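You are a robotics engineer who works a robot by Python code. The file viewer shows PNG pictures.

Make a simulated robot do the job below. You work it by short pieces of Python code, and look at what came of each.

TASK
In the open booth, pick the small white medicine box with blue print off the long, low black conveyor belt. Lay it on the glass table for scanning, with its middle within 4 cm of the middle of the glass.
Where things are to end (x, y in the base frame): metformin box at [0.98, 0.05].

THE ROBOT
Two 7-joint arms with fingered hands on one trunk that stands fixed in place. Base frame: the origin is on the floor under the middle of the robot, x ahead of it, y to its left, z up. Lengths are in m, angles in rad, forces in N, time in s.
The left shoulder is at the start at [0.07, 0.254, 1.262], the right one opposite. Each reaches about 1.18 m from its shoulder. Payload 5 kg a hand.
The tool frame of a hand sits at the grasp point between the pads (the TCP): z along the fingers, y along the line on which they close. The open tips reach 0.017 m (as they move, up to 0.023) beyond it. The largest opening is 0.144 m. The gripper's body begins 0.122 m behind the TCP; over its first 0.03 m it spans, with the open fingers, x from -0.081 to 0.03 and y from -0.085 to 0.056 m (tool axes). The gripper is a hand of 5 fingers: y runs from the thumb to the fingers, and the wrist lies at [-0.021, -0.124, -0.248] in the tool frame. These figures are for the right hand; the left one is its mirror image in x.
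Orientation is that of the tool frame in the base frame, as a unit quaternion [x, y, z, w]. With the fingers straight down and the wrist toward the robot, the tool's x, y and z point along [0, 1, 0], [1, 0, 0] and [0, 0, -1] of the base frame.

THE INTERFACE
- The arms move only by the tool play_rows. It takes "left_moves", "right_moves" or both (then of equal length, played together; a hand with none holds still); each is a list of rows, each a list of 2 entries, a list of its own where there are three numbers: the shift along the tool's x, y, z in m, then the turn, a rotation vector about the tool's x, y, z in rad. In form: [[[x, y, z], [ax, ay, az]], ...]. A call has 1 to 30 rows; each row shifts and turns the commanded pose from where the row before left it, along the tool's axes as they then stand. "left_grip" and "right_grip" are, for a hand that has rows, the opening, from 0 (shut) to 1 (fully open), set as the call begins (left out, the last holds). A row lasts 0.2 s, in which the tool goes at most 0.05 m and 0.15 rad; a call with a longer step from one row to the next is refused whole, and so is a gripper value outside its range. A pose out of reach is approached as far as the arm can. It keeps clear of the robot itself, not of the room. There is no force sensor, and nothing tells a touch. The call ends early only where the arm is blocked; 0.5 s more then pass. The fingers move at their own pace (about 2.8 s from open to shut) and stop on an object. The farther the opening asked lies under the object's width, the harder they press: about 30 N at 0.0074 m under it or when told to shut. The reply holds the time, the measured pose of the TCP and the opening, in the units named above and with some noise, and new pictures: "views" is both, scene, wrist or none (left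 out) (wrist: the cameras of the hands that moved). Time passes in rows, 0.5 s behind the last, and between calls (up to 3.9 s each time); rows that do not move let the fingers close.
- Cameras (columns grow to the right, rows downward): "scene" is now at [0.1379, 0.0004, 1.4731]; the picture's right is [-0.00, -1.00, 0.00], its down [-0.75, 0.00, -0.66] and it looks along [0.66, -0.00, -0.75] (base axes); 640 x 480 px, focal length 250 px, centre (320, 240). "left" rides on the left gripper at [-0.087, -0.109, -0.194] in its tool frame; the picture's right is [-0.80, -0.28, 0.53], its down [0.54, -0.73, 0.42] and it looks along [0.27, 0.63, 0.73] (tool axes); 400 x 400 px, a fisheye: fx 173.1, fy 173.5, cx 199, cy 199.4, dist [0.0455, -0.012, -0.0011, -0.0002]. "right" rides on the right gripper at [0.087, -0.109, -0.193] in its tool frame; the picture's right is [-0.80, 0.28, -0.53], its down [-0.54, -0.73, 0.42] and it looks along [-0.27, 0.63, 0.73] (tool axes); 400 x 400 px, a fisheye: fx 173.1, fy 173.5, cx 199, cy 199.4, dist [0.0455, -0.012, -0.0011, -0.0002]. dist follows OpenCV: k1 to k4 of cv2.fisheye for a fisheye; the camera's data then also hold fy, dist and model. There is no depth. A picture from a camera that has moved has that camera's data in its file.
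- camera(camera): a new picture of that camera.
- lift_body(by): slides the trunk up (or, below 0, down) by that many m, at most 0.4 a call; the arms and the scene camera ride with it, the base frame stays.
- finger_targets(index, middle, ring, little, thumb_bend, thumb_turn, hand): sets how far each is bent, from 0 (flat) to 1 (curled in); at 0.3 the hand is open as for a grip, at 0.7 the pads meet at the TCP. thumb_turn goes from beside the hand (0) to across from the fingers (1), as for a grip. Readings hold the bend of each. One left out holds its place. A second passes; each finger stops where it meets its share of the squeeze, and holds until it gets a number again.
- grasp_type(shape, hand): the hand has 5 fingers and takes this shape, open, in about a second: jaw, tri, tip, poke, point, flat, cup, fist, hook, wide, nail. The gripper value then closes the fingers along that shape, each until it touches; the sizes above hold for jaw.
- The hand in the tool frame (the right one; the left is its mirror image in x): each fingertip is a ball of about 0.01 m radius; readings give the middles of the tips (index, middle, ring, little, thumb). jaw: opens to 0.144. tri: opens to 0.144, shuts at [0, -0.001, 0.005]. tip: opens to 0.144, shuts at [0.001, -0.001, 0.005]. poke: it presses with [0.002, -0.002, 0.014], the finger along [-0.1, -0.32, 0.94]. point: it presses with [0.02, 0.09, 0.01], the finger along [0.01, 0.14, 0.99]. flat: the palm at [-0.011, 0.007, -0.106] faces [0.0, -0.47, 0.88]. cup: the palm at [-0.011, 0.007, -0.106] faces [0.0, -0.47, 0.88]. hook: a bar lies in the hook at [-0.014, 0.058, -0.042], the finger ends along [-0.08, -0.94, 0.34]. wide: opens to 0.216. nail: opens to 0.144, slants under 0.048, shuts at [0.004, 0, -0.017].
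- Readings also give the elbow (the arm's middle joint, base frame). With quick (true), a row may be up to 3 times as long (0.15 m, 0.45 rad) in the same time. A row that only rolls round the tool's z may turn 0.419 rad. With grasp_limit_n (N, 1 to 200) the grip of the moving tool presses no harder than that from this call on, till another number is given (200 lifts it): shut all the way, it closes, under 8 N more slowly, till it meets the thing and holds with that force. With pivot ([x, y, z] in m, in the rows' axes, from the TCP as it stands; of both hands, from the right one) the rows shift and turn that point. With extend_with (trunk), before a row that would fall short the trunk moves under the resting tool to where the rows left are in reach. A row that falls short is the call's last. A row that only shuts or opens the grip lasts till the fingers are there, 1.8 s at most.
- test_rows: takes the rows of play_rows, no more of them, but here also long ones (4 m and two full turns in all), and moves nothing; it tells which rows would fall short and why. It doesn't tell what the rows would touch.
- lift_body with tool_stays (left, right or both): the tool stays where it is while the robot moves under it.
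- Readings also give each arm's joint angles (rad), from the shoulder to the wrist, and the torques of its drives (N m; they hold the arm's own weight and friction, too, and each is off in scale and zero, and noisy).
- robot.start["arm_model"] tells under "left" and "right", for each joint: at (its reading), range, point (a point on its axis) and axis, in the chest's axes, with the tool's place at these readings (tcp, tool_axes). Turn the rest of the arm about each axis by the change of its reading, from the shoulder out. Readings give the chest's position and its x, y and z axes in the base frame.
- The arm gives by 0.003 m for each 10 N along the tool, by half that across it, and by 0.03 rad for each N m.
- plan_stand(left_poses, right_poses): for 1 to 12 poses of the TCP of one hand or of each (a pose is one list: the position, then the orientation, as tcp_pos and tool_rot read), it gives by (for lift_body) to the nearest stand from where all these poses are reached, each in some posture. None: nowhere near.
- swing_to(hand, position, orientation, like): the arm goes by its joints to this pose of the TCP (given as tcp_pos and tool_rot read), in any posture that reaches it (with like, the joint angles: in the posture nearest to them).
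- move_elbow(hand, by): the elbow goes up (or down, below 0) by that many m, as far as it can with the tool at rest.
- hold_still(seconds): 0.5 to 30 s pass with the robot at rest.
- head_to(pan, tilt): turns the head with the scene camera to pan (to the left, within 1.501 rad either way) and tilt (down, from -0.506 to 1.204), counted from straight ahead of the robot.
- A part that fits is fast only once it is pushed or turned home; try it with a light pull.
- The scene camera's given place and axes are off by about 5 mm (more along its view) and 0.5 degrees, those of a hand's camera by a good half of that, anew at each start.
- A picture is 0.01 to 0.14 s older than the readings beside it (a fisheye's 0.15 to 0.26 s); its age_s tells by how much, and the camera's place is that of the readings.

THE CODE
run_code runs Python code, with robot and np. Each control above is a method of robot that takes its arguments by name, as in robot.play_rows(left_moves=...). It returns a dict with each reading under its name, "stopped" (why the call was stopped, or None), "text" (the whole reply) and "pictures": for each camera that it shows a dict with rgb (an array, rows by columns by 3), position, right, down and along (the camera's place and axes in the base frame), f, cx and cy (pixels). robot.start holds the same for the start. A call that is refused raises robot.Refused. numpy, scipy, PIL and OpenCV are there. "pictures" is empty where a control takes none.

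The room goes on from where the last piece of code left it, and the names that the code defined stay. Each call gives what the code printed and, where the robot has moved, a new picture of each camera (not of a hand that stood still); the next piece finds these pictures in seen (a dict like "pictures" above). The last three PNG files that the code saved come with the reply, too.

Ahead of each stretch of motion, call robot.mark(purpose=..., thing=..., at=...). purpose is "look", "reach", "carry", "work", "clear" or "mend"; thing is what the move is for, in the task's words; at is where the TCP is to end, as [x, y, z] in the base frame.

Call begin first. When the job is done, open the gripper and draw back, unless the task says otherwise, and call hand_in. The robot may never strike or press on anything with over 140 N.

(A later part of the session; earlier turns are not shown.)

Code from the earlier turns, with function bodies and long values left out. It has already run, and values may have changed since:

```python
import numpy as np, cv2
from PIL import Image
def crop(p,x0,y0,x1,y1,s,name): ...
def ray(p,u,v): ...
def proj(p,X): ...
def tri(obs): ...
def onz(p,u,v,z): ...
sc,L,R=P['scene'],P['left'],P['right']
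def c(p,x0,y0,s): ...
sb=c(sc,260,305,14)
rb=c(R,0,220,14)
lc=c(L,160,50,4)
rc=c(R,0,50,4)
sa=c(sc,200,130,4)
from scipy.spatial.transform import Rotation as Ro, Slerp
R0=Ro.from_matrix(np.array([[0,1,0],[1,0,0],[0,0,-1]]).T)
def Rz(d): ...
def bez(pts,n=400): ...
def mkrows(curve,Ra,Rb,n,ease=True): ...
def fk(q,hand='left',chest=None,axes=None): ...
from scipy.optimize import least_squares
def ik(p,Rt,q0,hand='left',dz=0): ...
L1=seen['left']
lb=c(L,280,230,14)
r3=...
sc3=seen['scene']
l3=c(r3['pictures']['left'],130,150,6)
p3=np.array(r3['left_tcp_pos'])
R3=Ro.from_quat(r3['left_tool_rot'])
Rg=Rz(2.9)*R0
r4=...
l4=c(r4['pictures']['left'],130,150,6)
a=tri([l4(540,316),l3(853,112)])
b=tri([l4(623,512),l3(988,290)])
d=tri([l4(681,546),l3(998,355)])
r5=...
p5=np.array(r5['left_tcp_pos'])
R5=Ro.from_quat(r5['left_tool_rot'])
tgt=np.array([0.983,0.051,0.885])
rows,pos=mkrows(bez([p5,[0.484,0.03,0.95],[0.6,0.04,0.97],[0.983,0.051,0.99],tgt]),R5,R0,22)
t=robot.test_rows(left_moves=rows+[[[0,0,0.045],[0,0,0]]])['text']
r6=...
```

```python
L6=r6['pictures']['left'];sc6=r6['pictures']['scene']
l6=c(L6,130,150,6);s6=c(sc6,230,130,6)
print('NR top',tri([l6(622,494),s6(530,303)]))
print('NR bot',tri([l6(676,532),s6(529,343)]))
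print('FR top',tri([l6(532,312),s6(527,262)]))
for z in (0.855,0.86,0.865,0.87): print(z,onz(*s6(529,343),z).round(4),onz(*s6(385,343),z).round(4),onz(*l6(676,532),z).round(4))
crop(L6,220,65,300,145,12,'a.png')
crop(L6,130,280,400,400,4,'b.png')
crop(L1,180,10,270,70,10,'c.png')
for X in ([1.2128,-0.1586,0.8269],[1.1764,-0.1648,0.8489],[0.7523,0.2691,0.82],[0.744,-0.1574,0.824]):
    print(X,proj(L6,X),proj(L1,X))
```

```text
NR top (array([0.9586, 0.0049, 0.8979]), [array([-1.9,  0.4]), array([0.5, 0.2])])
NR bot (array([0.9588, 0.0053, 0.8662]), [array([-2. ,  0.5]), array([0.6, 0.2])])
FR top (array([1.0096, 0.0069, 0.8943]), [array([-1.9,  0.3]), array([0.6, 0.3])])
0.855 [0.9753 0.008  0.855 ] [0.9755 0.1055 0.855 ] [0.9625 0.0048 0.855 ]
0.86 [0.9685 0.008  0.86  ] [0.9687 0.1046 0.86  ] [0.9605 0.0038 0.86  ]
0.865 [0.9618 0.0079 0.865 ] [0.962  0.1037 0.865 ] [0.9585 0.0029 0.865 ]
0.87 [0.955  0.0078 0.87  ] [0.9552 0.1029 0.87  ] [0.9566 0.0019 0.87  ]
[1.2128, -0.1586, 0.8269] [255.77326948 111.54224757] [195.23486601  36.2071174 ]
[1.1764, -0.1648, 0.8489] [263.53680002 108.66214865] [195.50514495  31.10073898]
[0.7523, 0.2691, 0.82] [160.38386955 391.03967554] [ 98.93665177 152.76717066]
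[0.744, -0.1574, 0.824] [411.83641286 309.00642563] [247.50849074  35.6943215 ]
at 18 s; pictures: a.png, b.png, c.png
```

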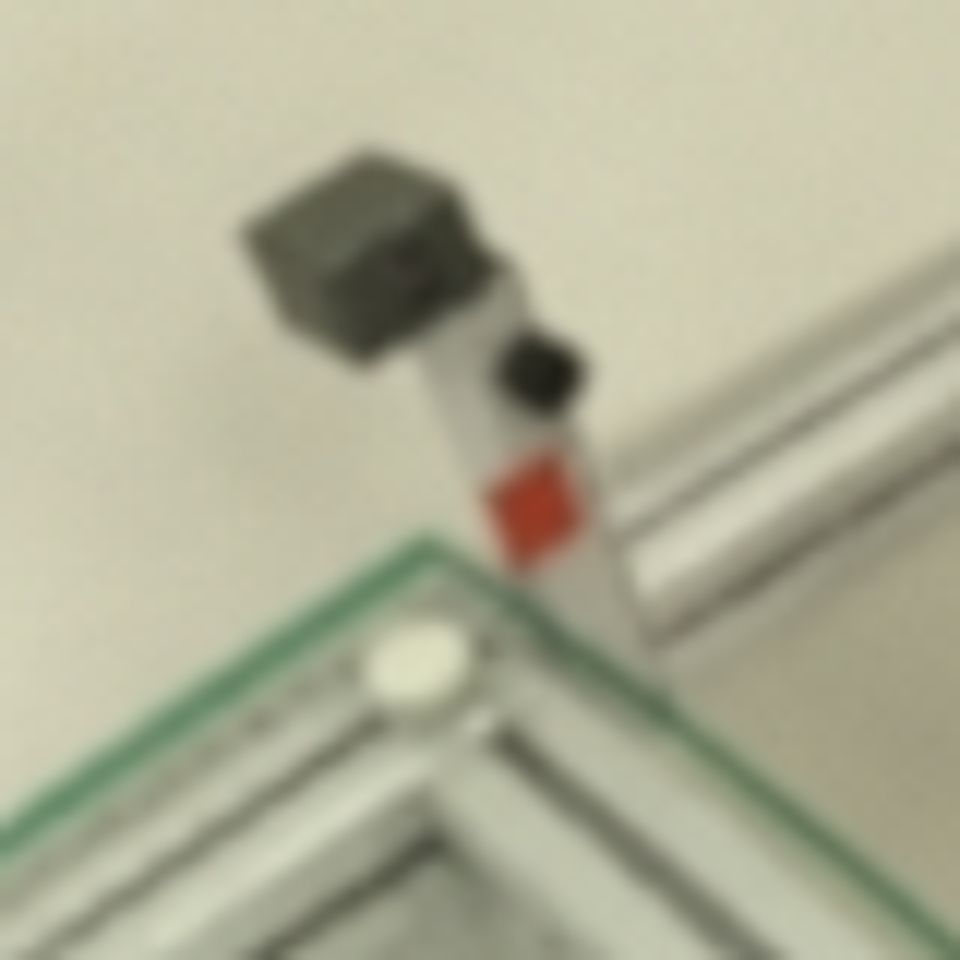

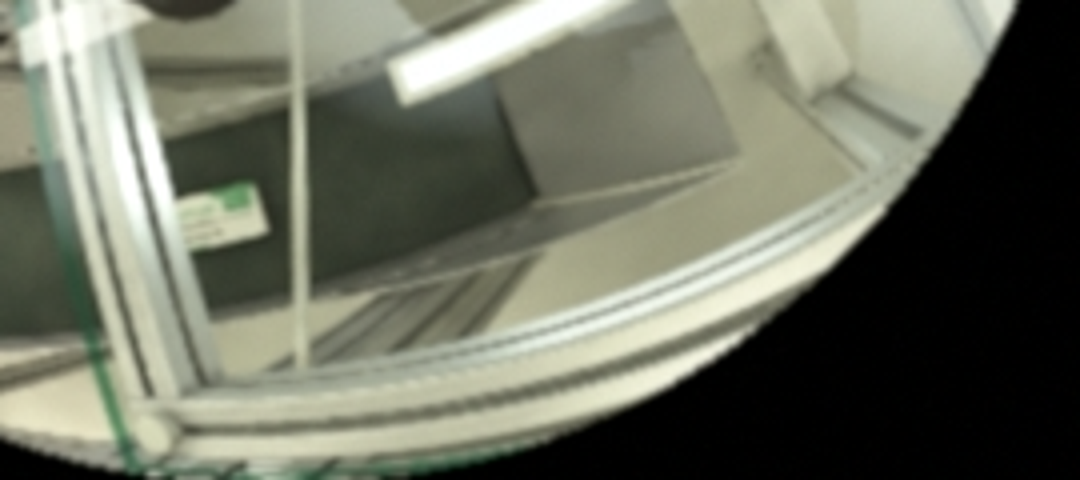

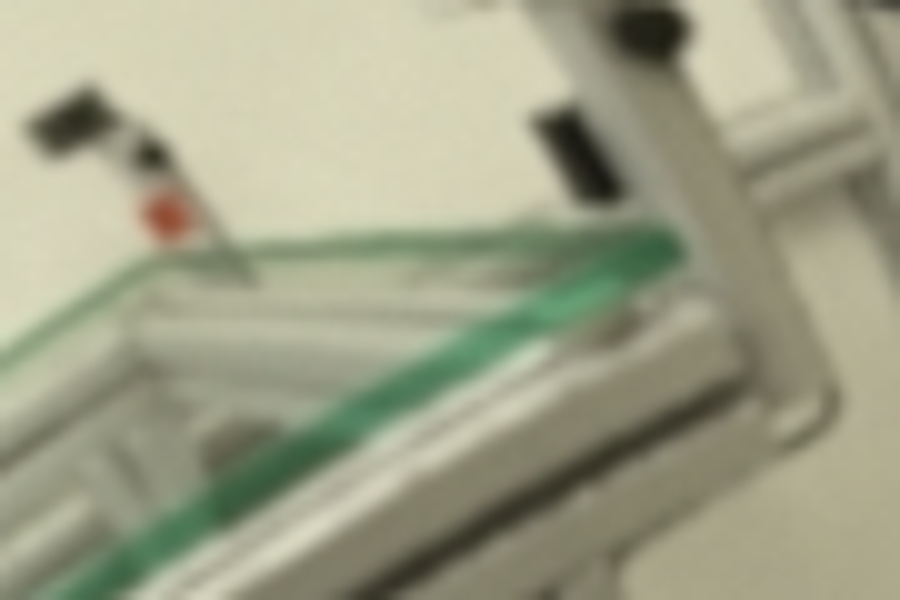

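```python
L4=r4['pictures']['left'];L3b=r3['pictures']['left']
l6a=c(L6,220,65,12);l6b=c(L6,130,280,4);l1c=c(L1,180,10,10);l1z=c(L1,190,212,13);s3=c(sc3,280,305,14)
pts={
'bFL':[l1z(85,452),lb(188,492),sb(190,228),rb(152,200)],
'bFR':[l1z(672,90),lb(567,220),sb(595,203),rb(465,443)],
'bNR':[l1z(840,420),lb(705,420),sb(603,425),rb(365,660)],
'bNL':[lb(322,695),sb(180,445)],
'bNRb':[l1z(908,468),sb(603,472),rb(405,675)],
'cFR':[l4(540,316),l3(853,112),s3(617,212)],
'cNR':[l4(623,512),l3(988,290),s3(633,425)],
'cNRb':[l4(681,546),l3(998,355),s3(630,475)],
'cFL':[l3(470,362),s3(215,232)],
'hNR':[l6(622,494),s6(530,303)],
'hNRb':[l6(676,532),s6(529,343)],
'gFR':[sa(615,124),lc(353,112),l6a(428,533),l1c(155,252)],
'gNR':[sa(660,413),lc(665,276),l1c(672,224),rc(580,625)],
'gFL':[sa(254,122),rc(490,88),lc(68,314)],
'gNL':[sa(176,412),rc(115,293),l6b(128,472)],
'red':[sa(624,127),rc(807,301),lc(365,101),l6a(535,512),l1c(167,217),s6(756,189)],
'knob':[rc(829,291),lc(362,79),l6a(542,373),l1c(151,155),s6(772,160)],
'padFR':[rc(770,298),l6a(418,662),s6(713,209)],
'padNL':[rc(143,297),l6b(157,432),s6(100,611),lc(205,578)],
}
names=list(pts);X0=np.array([tri(pts[n])[0] for n in names])
def kind(p): return 0 if p.get('model')!='fisheye' else (2 if p is R else 1)
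views=[]
for n in names:
    for p,_,_ in pts[n]:
        if not any(p is v for v in views): views.append(p)
def adj(p,x):
    k=kind(p);i=[j for j,v in enumerate(views) if v is p][0]
    m=x[6*k:6*k+6]+x[18+6*i:24+6*i]
    A=np.array([p['right'],p['down'],p['along']]).T
    B=A@Ro.from_rotvec(m[3:]).as_matrix();q=dict(p);q['position']=p['position']+A@m[:3];q['right'],q['down'],q['along']=B.T;return q
nv=18+6*len(views)
sig=np.r_[[.004,.004,.007,.007,.007,.007],[.0025]*3+[.004]*3,[.0025]*3+[.004]*3,np.tile([.0005]*3+[.001]*3,len(views))]
def res(x):
    X=x[nv:].reshape(-1,3);o=[x[:nv]/sig];D=dict(zip(names,X))
    for n,Xi in zip(names,X):
        for p,u,v in pts[n]: o.append((proj(adj(p,x),Xi)-[u,v])/0.5)
    o.append([(D[n][2]-D['gFR'][2])/.0005 for n in('gNR','gFL','gNL')])
    o.append([(D[n][2]-D['bFL'][2])/.0005 for n in('bFR','bNR','bNL','cFR','cNR','cFL')])
    o.append([(D['bNRb'][2]-D['cNRb'][2])/.0005])
    o.append((D['bNRb'][:2]-D['bNR'][:2])/.0005);o.append((D['cNRb'][:2]-D['cNR'][:2])/.0005)
    return np.concatenate(o)
s=least_squares(res,np.r_[np.zeros(nv),X0.ravel()],loss='soft_l1')
cov=np.linalg.inv(s.jac.T@s.jac);sd=np.sqrt(np.diag(cov))[nv:].reshape(-1,3)
for n,X,e in zip(names,s.x[nv:].reshape(-1,3),sd): print(n,X.round(4),e.round(4))
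print(s.x[:18].round(4),np.sqrt(np.mean(s.fun**2)))
```

```text
bFL [0.5035 0.1531 0.6555] [0.0034 0.0026 0.0039]
bFR [0.51   0.0576 0.6555] [0.0033 0.0024 0.0039]
bNR [0.4595 0.0543 0.6555] [0.0033 0.0024 0.0039]
bNL [0.4529 0.1496 0.6555] [0.0034 0.0027 0.0039]
bNRb [0.4594 0.0543 0.6258] [0.0033 0.0024 0.0042]
cFR [ 0.5054 -0.016   0.6555] [0.0034 0.0023 0.0039]
cNR [ 0.4572 -0.0176  0.6556] [0.0032 0.0023 0.0039]
cNRb [ 0.4573 -0.0177  0.6258] [0.0033 0.0023 0.0041]
cFL [0.5008 0.0783 0.6555] [0.0035 0.0027 0.0039]
hNR [0.9603 0.0039 0.897 ] [0.0038 0.0025 0.0051]
hNRb [0.9605 0.0039 0.8656] [0.0037 0.0024 0.0051]
gFR [ 1.2176 -0.1606  0.8298] [0.0045 0.0029 0.0037]
gNR [ 0.7453 -0.1576  0.8298] [0.0034 0.0024 0.0037]
gFL [1.2155 0.2646 0.8298] [0.006  0.0038 0.0037]
gNL [0.7456 0.2605 0.8297] [0.0034 0.0029 0.0037]
red [ 1.1846 -0.1682  0.8451] [0.0049 0.0028 0.0043]
knob [ 1.182  -0.178   0.8714] [0.0051 0.0029 0.0043]
padFR [ 1.1987 -0.1398  0.8191] [0.009  0.0036 0.007 ]
padNL [0.7644 0.251  0.8149] [0.0034 0.0028 0.0038]
[-0.0012  0.0018  0.0168  0.0047  0.005  -0.002  -0.0008 -0.0007  0.0035
  0.0012  0.      0.0012  0.0018  0.0015 -0.005  -0.0024  0.0005  0.0014] 0.631702576344911
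at 18 s; pictures: none, as the robot has not moved
```

```python
p6=np.array(r6['left_tcp_pos']);R6=Ro.from_quat(r6['left_tool_rot'])
rows=[[[0,-0.002*dz/0.037,dz],[0,0,0]] for dz in (0.009,0.011,0.009,0.005,0.003)]
robot.mark(purpose='carry',thing='small white medicine box with blue print',at=[0.982,0.05,0.848])
r7=robot.play_rows(left_moves=rows,views='both')
print(r7['text'][:520])
crop(r7['pictures']['left'],130,150,300,320,6,'a.png')
crop(r7['pictures']['scene'],275,160,340,215,14,'b.png')
```

```text
t: 19.7
left_tcp_pos: [0.9802, 0.0502, 0.8485]
left_tool_rot: [0.707, 0.707, 0.0, 0.0]
left_opening: 0.0373
left_shape: jaw
left_bend: [0.6, 0.6, 0.61, 0.64, 0.57, 1.0]
left_fingertips: [[-0.0085, 0.0283, 0.0059], [0.0158, 0.0274, 0.0055], [0.0387, 0.0269, 0.0003], [0.0601, 0.0253, -0.0171], [0.0005, -0.0362, 0.0051]]
left_joint angles: [1.014, 0.127, -0.78, 1.037, 0.361, -1.237, 0.606]
left_joint torques: [48.66, -2.06, 11.07, 15.24, -1.34, 1.86, -0.13]
left_elbow: [0.4819, 0.2871, 1.0347]
right_tcp_pos: [0.6541,
at 20 s; pictures: scene, left, a.png, b.png
```

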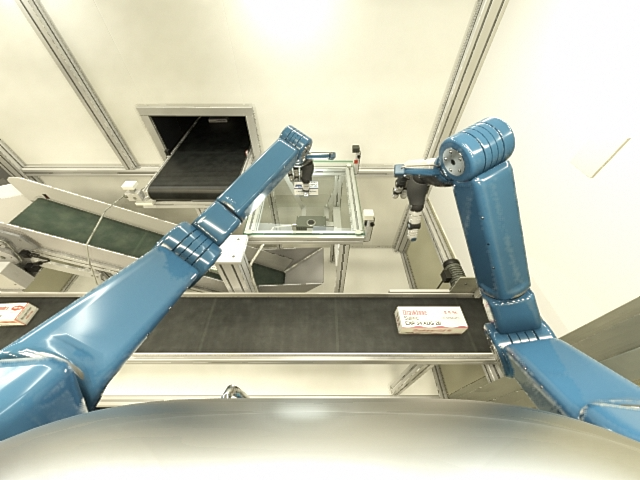

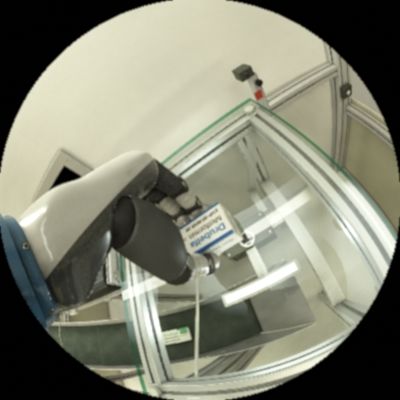

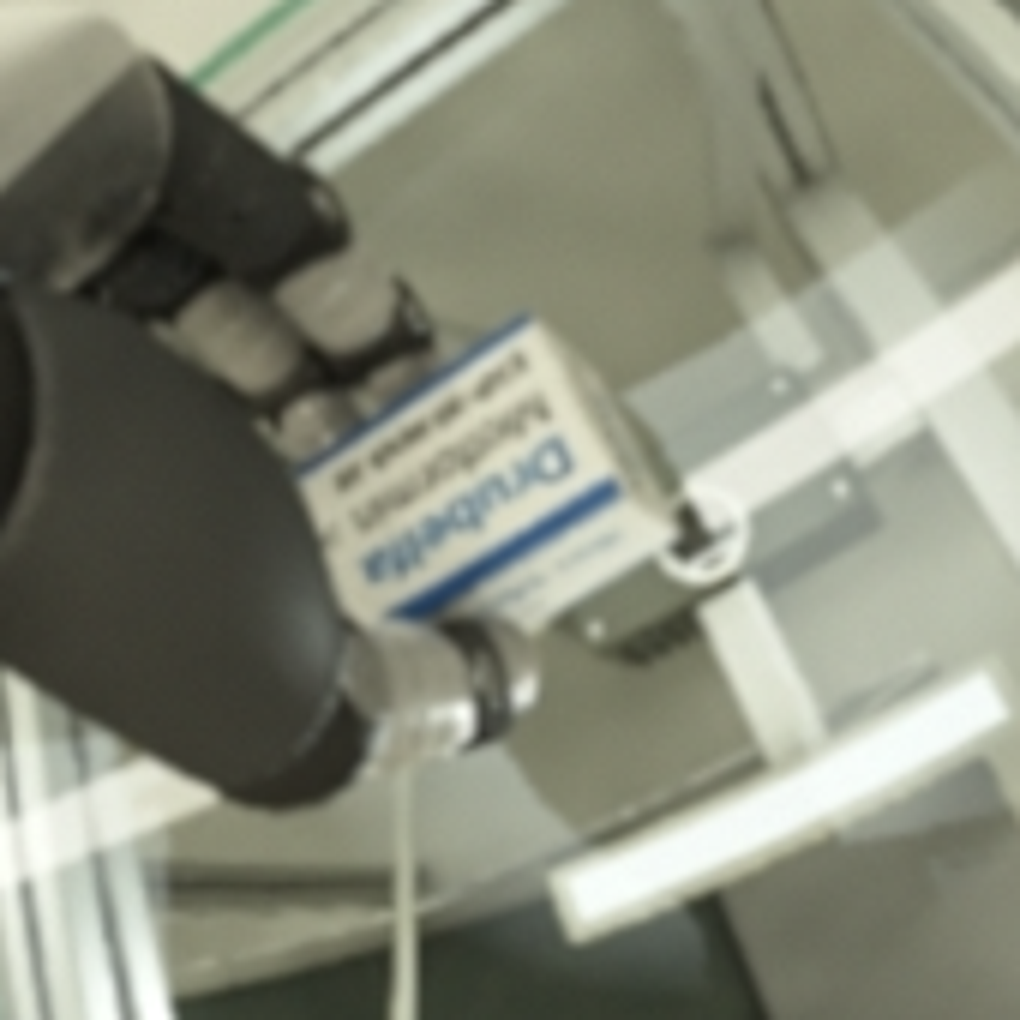

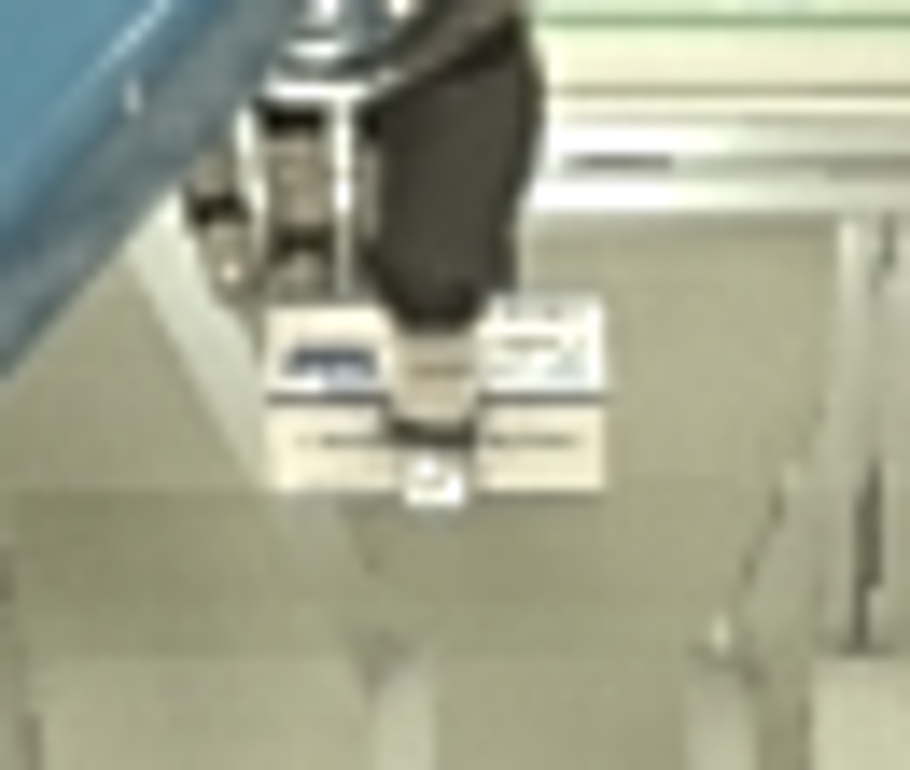

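```python
r8=robot.play_rows(left_moves=[[[0,0,0.003],[0,0,0]]],views='wrist')
print(r8['text'][:520])
crop(r8['pictures']['left'],130,150,300,320,6,'a.png')
```

```text
t: 20.1
left_tcp_pos: [0.98, 0.0502, 0.8482]
left_tool_rot: [0.707, 0.708, 0.0, 0.0]
left_opening: 0.0373
left_shape: jaw
left_bend: [0.6, 0.6, 0.61, 0.64, 0.57, 1.0]
left_fingertips: [[-0.0085, 0.0283, 0.0059], [0.0158, 0.0274, 0.0055], [0.0387, 0.0269, 0.0003], [0.0601, 0.0253, -0.0171], [0.0005, -0.0362, 0.0051]]
left_joint angles: [1.012, 0.127, -0.78, 1.038, 0.358, -1.236, 0.607]
left_joint torques: [44.98, -2.65, 10.1, 12.2, -1.04, 1.05, -0.3]
left_elbow: [0.4804, 0.2885, 1.0357]
right_tcp_pos: [0.654, -0.233
at 20 s; pictures: scene, a.png
```

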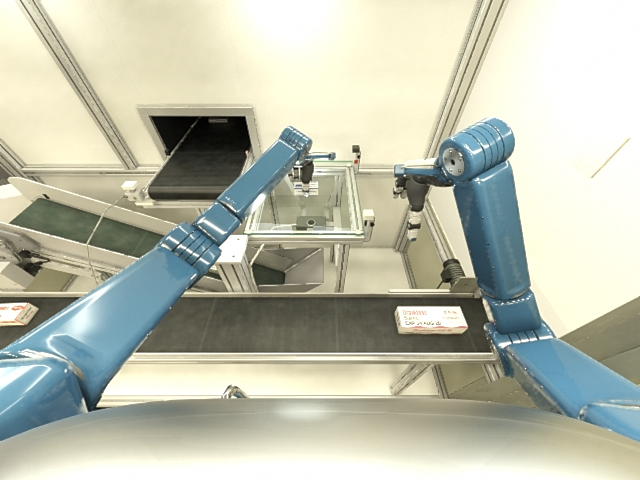

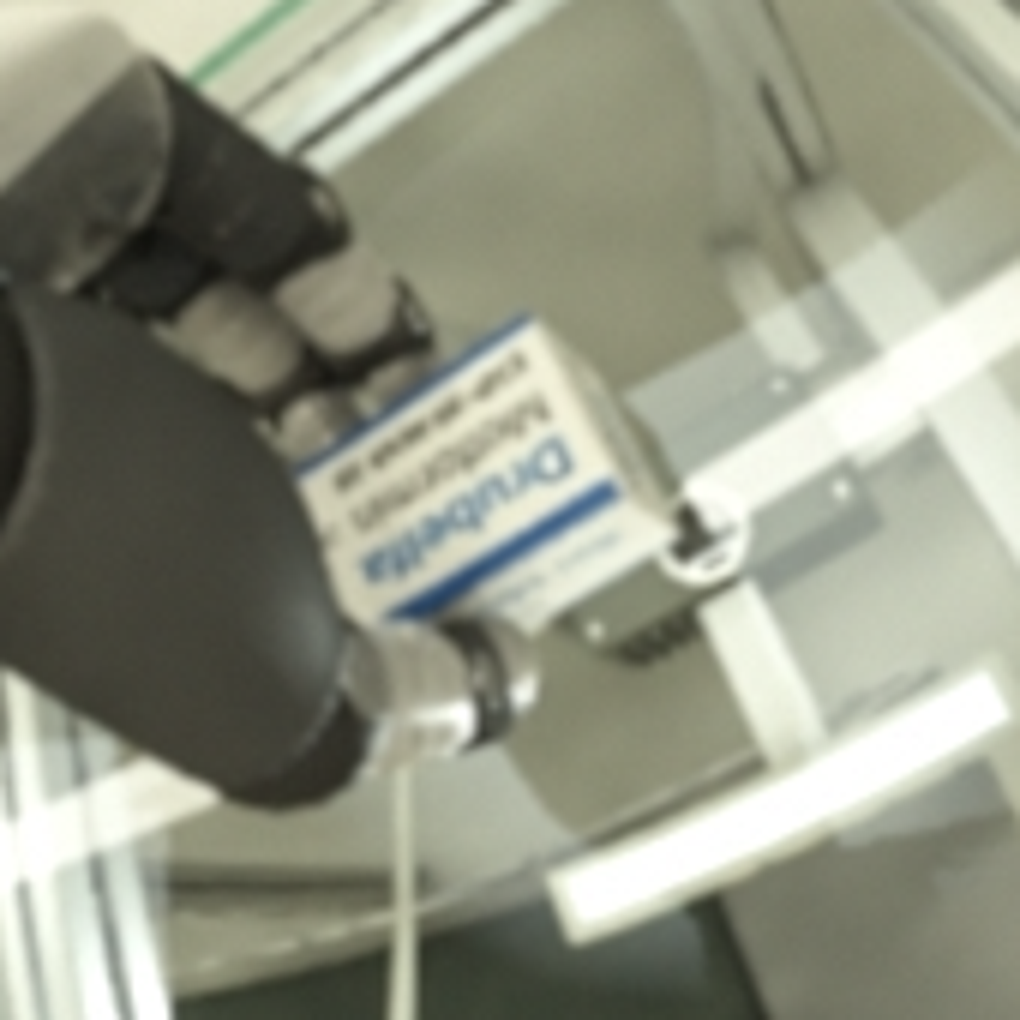

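```python
p8=np.array(r8['left_tcp_pos']);R8=Ro.from_quat(r8['left_tool_rot'])
tgt=np.array([0.82,0.17,1.0])
rows,pos=mkrows(bez([p8,p8+[0,0,0.13],[0.93,0.08,0.99],tgt]),R8,R8,10)
rows=[[[0,0,-0.003],[0,0,0]]]+[[[0,0,0],[0,0,0]]]*3+rows
print(pos.round(3))
t=robot.test_rows(left_moves=rows)['text'];print(t)
if 'every row' in t:
    robot.mark(purpose='clear',thing='small white medicine box with blue print',at=tgt.tolist())
    r9=robot.play_rows(left_moves=rows,left_grip=0.8,views='both')
    print(r9['text'][:520])
    crop(r9['pictures']['scene'],230,130,390,260,6,'a.png')
    crop(r9['pictures']['left'],150,80,330,260,5,'b.png')
```

```text
[[0.98  0.05  0.848]
 [0.98  0.05  0.859]
 [0.978 0.051 0.885]
 [0.972 0.055 0.921]
 [0.957 0.065 0.952]
 [0.933 0.082 0.974]
 [0.906 0.102 0.987]
 [0.877 0.124 0.993]
 [0.848 0.147 0.997]
 [0.829 0.163 0.999]
 [0.82  0.17  1.   ]]
every row is in reach
left fingertips at the last pose, as now bent (base frame): [[0.849, 0.162, 0.993], [0.848, 0.187, 0.993], [0.848, 0.21, 0.999], [0.846, 0.231, 1.016], [0.785, 0.171, 0.994]]
t: 23.4
left_tcp_pos: [0.8206, 0.1707, 1.0004]
left_tool_rot: [0.706, 0.708, 0.0, 0.002]
left_opening: 0.1155
left_shape: jaw
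left_bend: [0.38, 0.38, 0.38, 0.4, 0.37, 0.98]
left_fingertips: [[-0.0094, 0.0679, 0.005], [0.0156, 0.067, 0.0048], [0.0386, 0.0681, 0.0014], [0.0598, 0.0673, -0.0204], [-0.0001, -0.0691, 0.0046]]
left_joint angles: [0.902, 0.464, -0.634, 1.78, 0.522, -1.693, 0.667]
left_joint torques: [43.08, 4.78, 14.98, 11.73, -1.45, 1.86, -0.13]
left_elbow: [0.4251, 0.4449, 1.0215]
right_tcp_pos: [0.6561
at 23 s; pictures: scene, left, a.png, b.png
```

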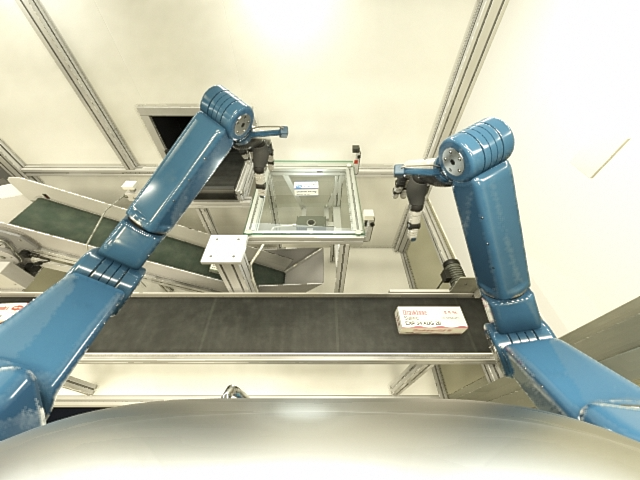

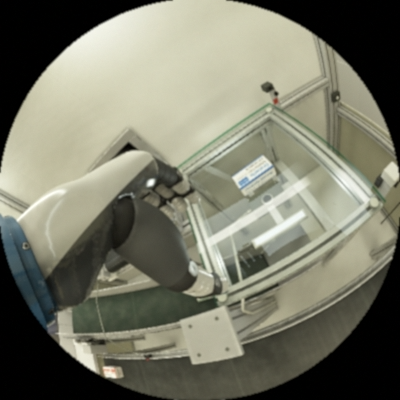

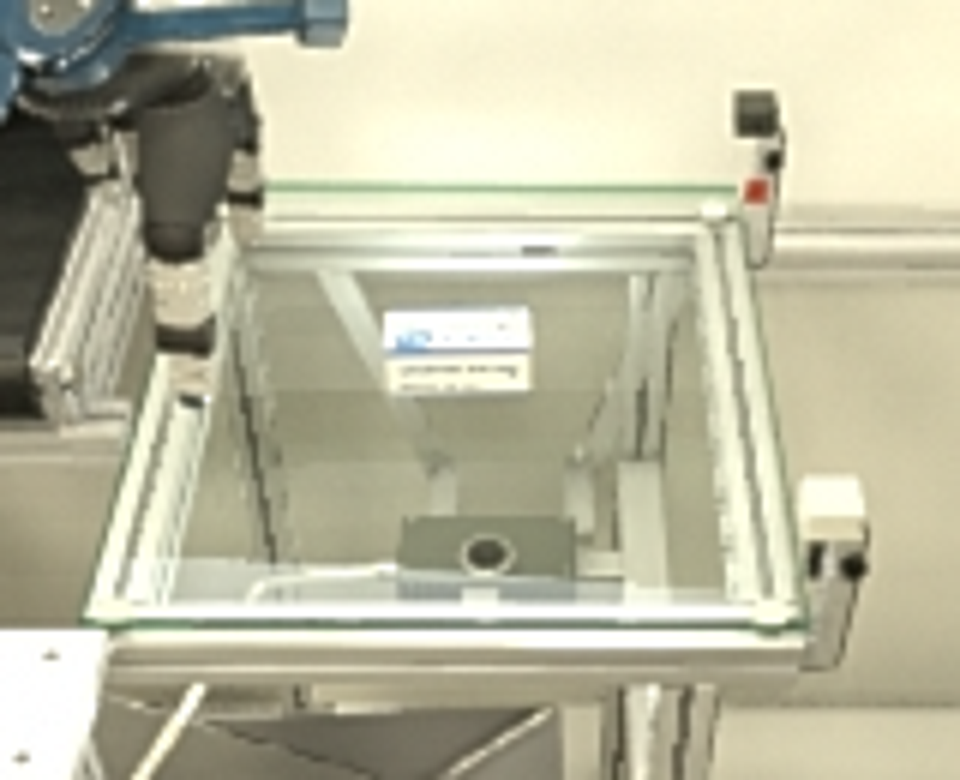

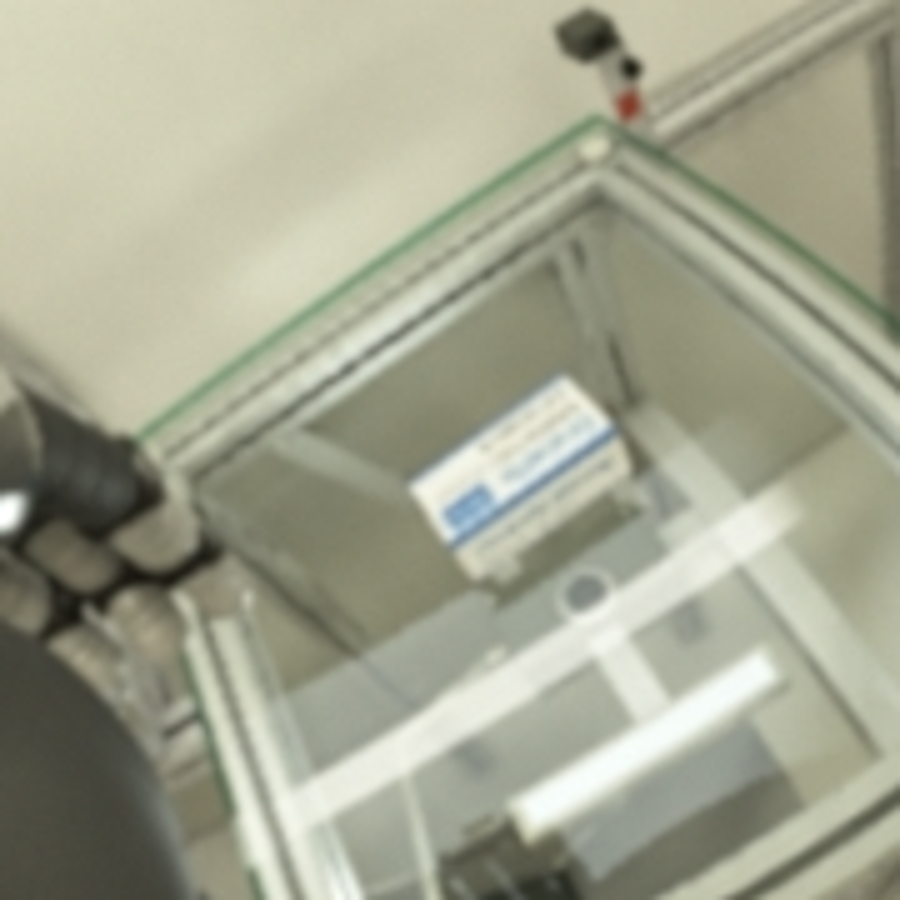

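```python
l9=c(r9['pictures']['left'],150,80,5);s9=c(r9['pictures']['scene'],230,130,6)
C=np.array([tri(o)[0] for o in ([l9(408,484),s9(384,308)],[l9(565,371),s9(529,305)],[l9(618,433),s9(532,353)],[l9(455,551),s9(384,356)])])
print(C,C.mean(0),np.linalg.norm(C.mean(0)[:2]-[0.98,0.05]))
now=robot.camera(camera='scene')['pictures']['scene']
Image.fromarray(np.vstack([p['rgb'][140:370] for p in (sc,now)])).resize((1280,920),Image.BICUBIC).save('a.png')
```

```text
[[0.9841 0.1036 0.8781]
 [0.9901 0.0084 0.8758]
 [0.9502 0.0067 0.8658]
 [0.9423 0.1016 0.87  ]] [0.966675 0.055075 0.872425] 0.014258725398856687
at 23 s; pictures: a.png
```

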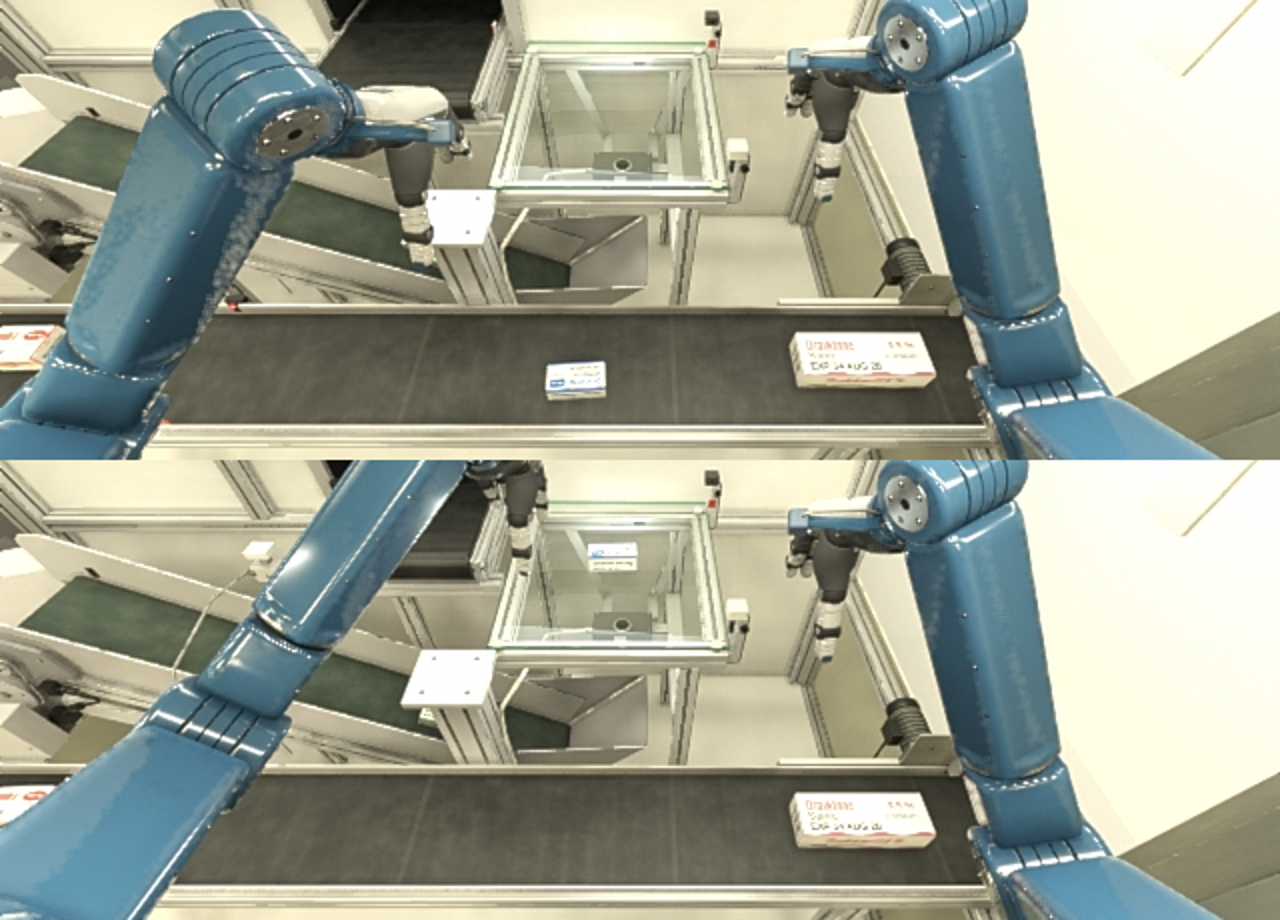

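Request:
hand_in()

```text
Handed in.
```

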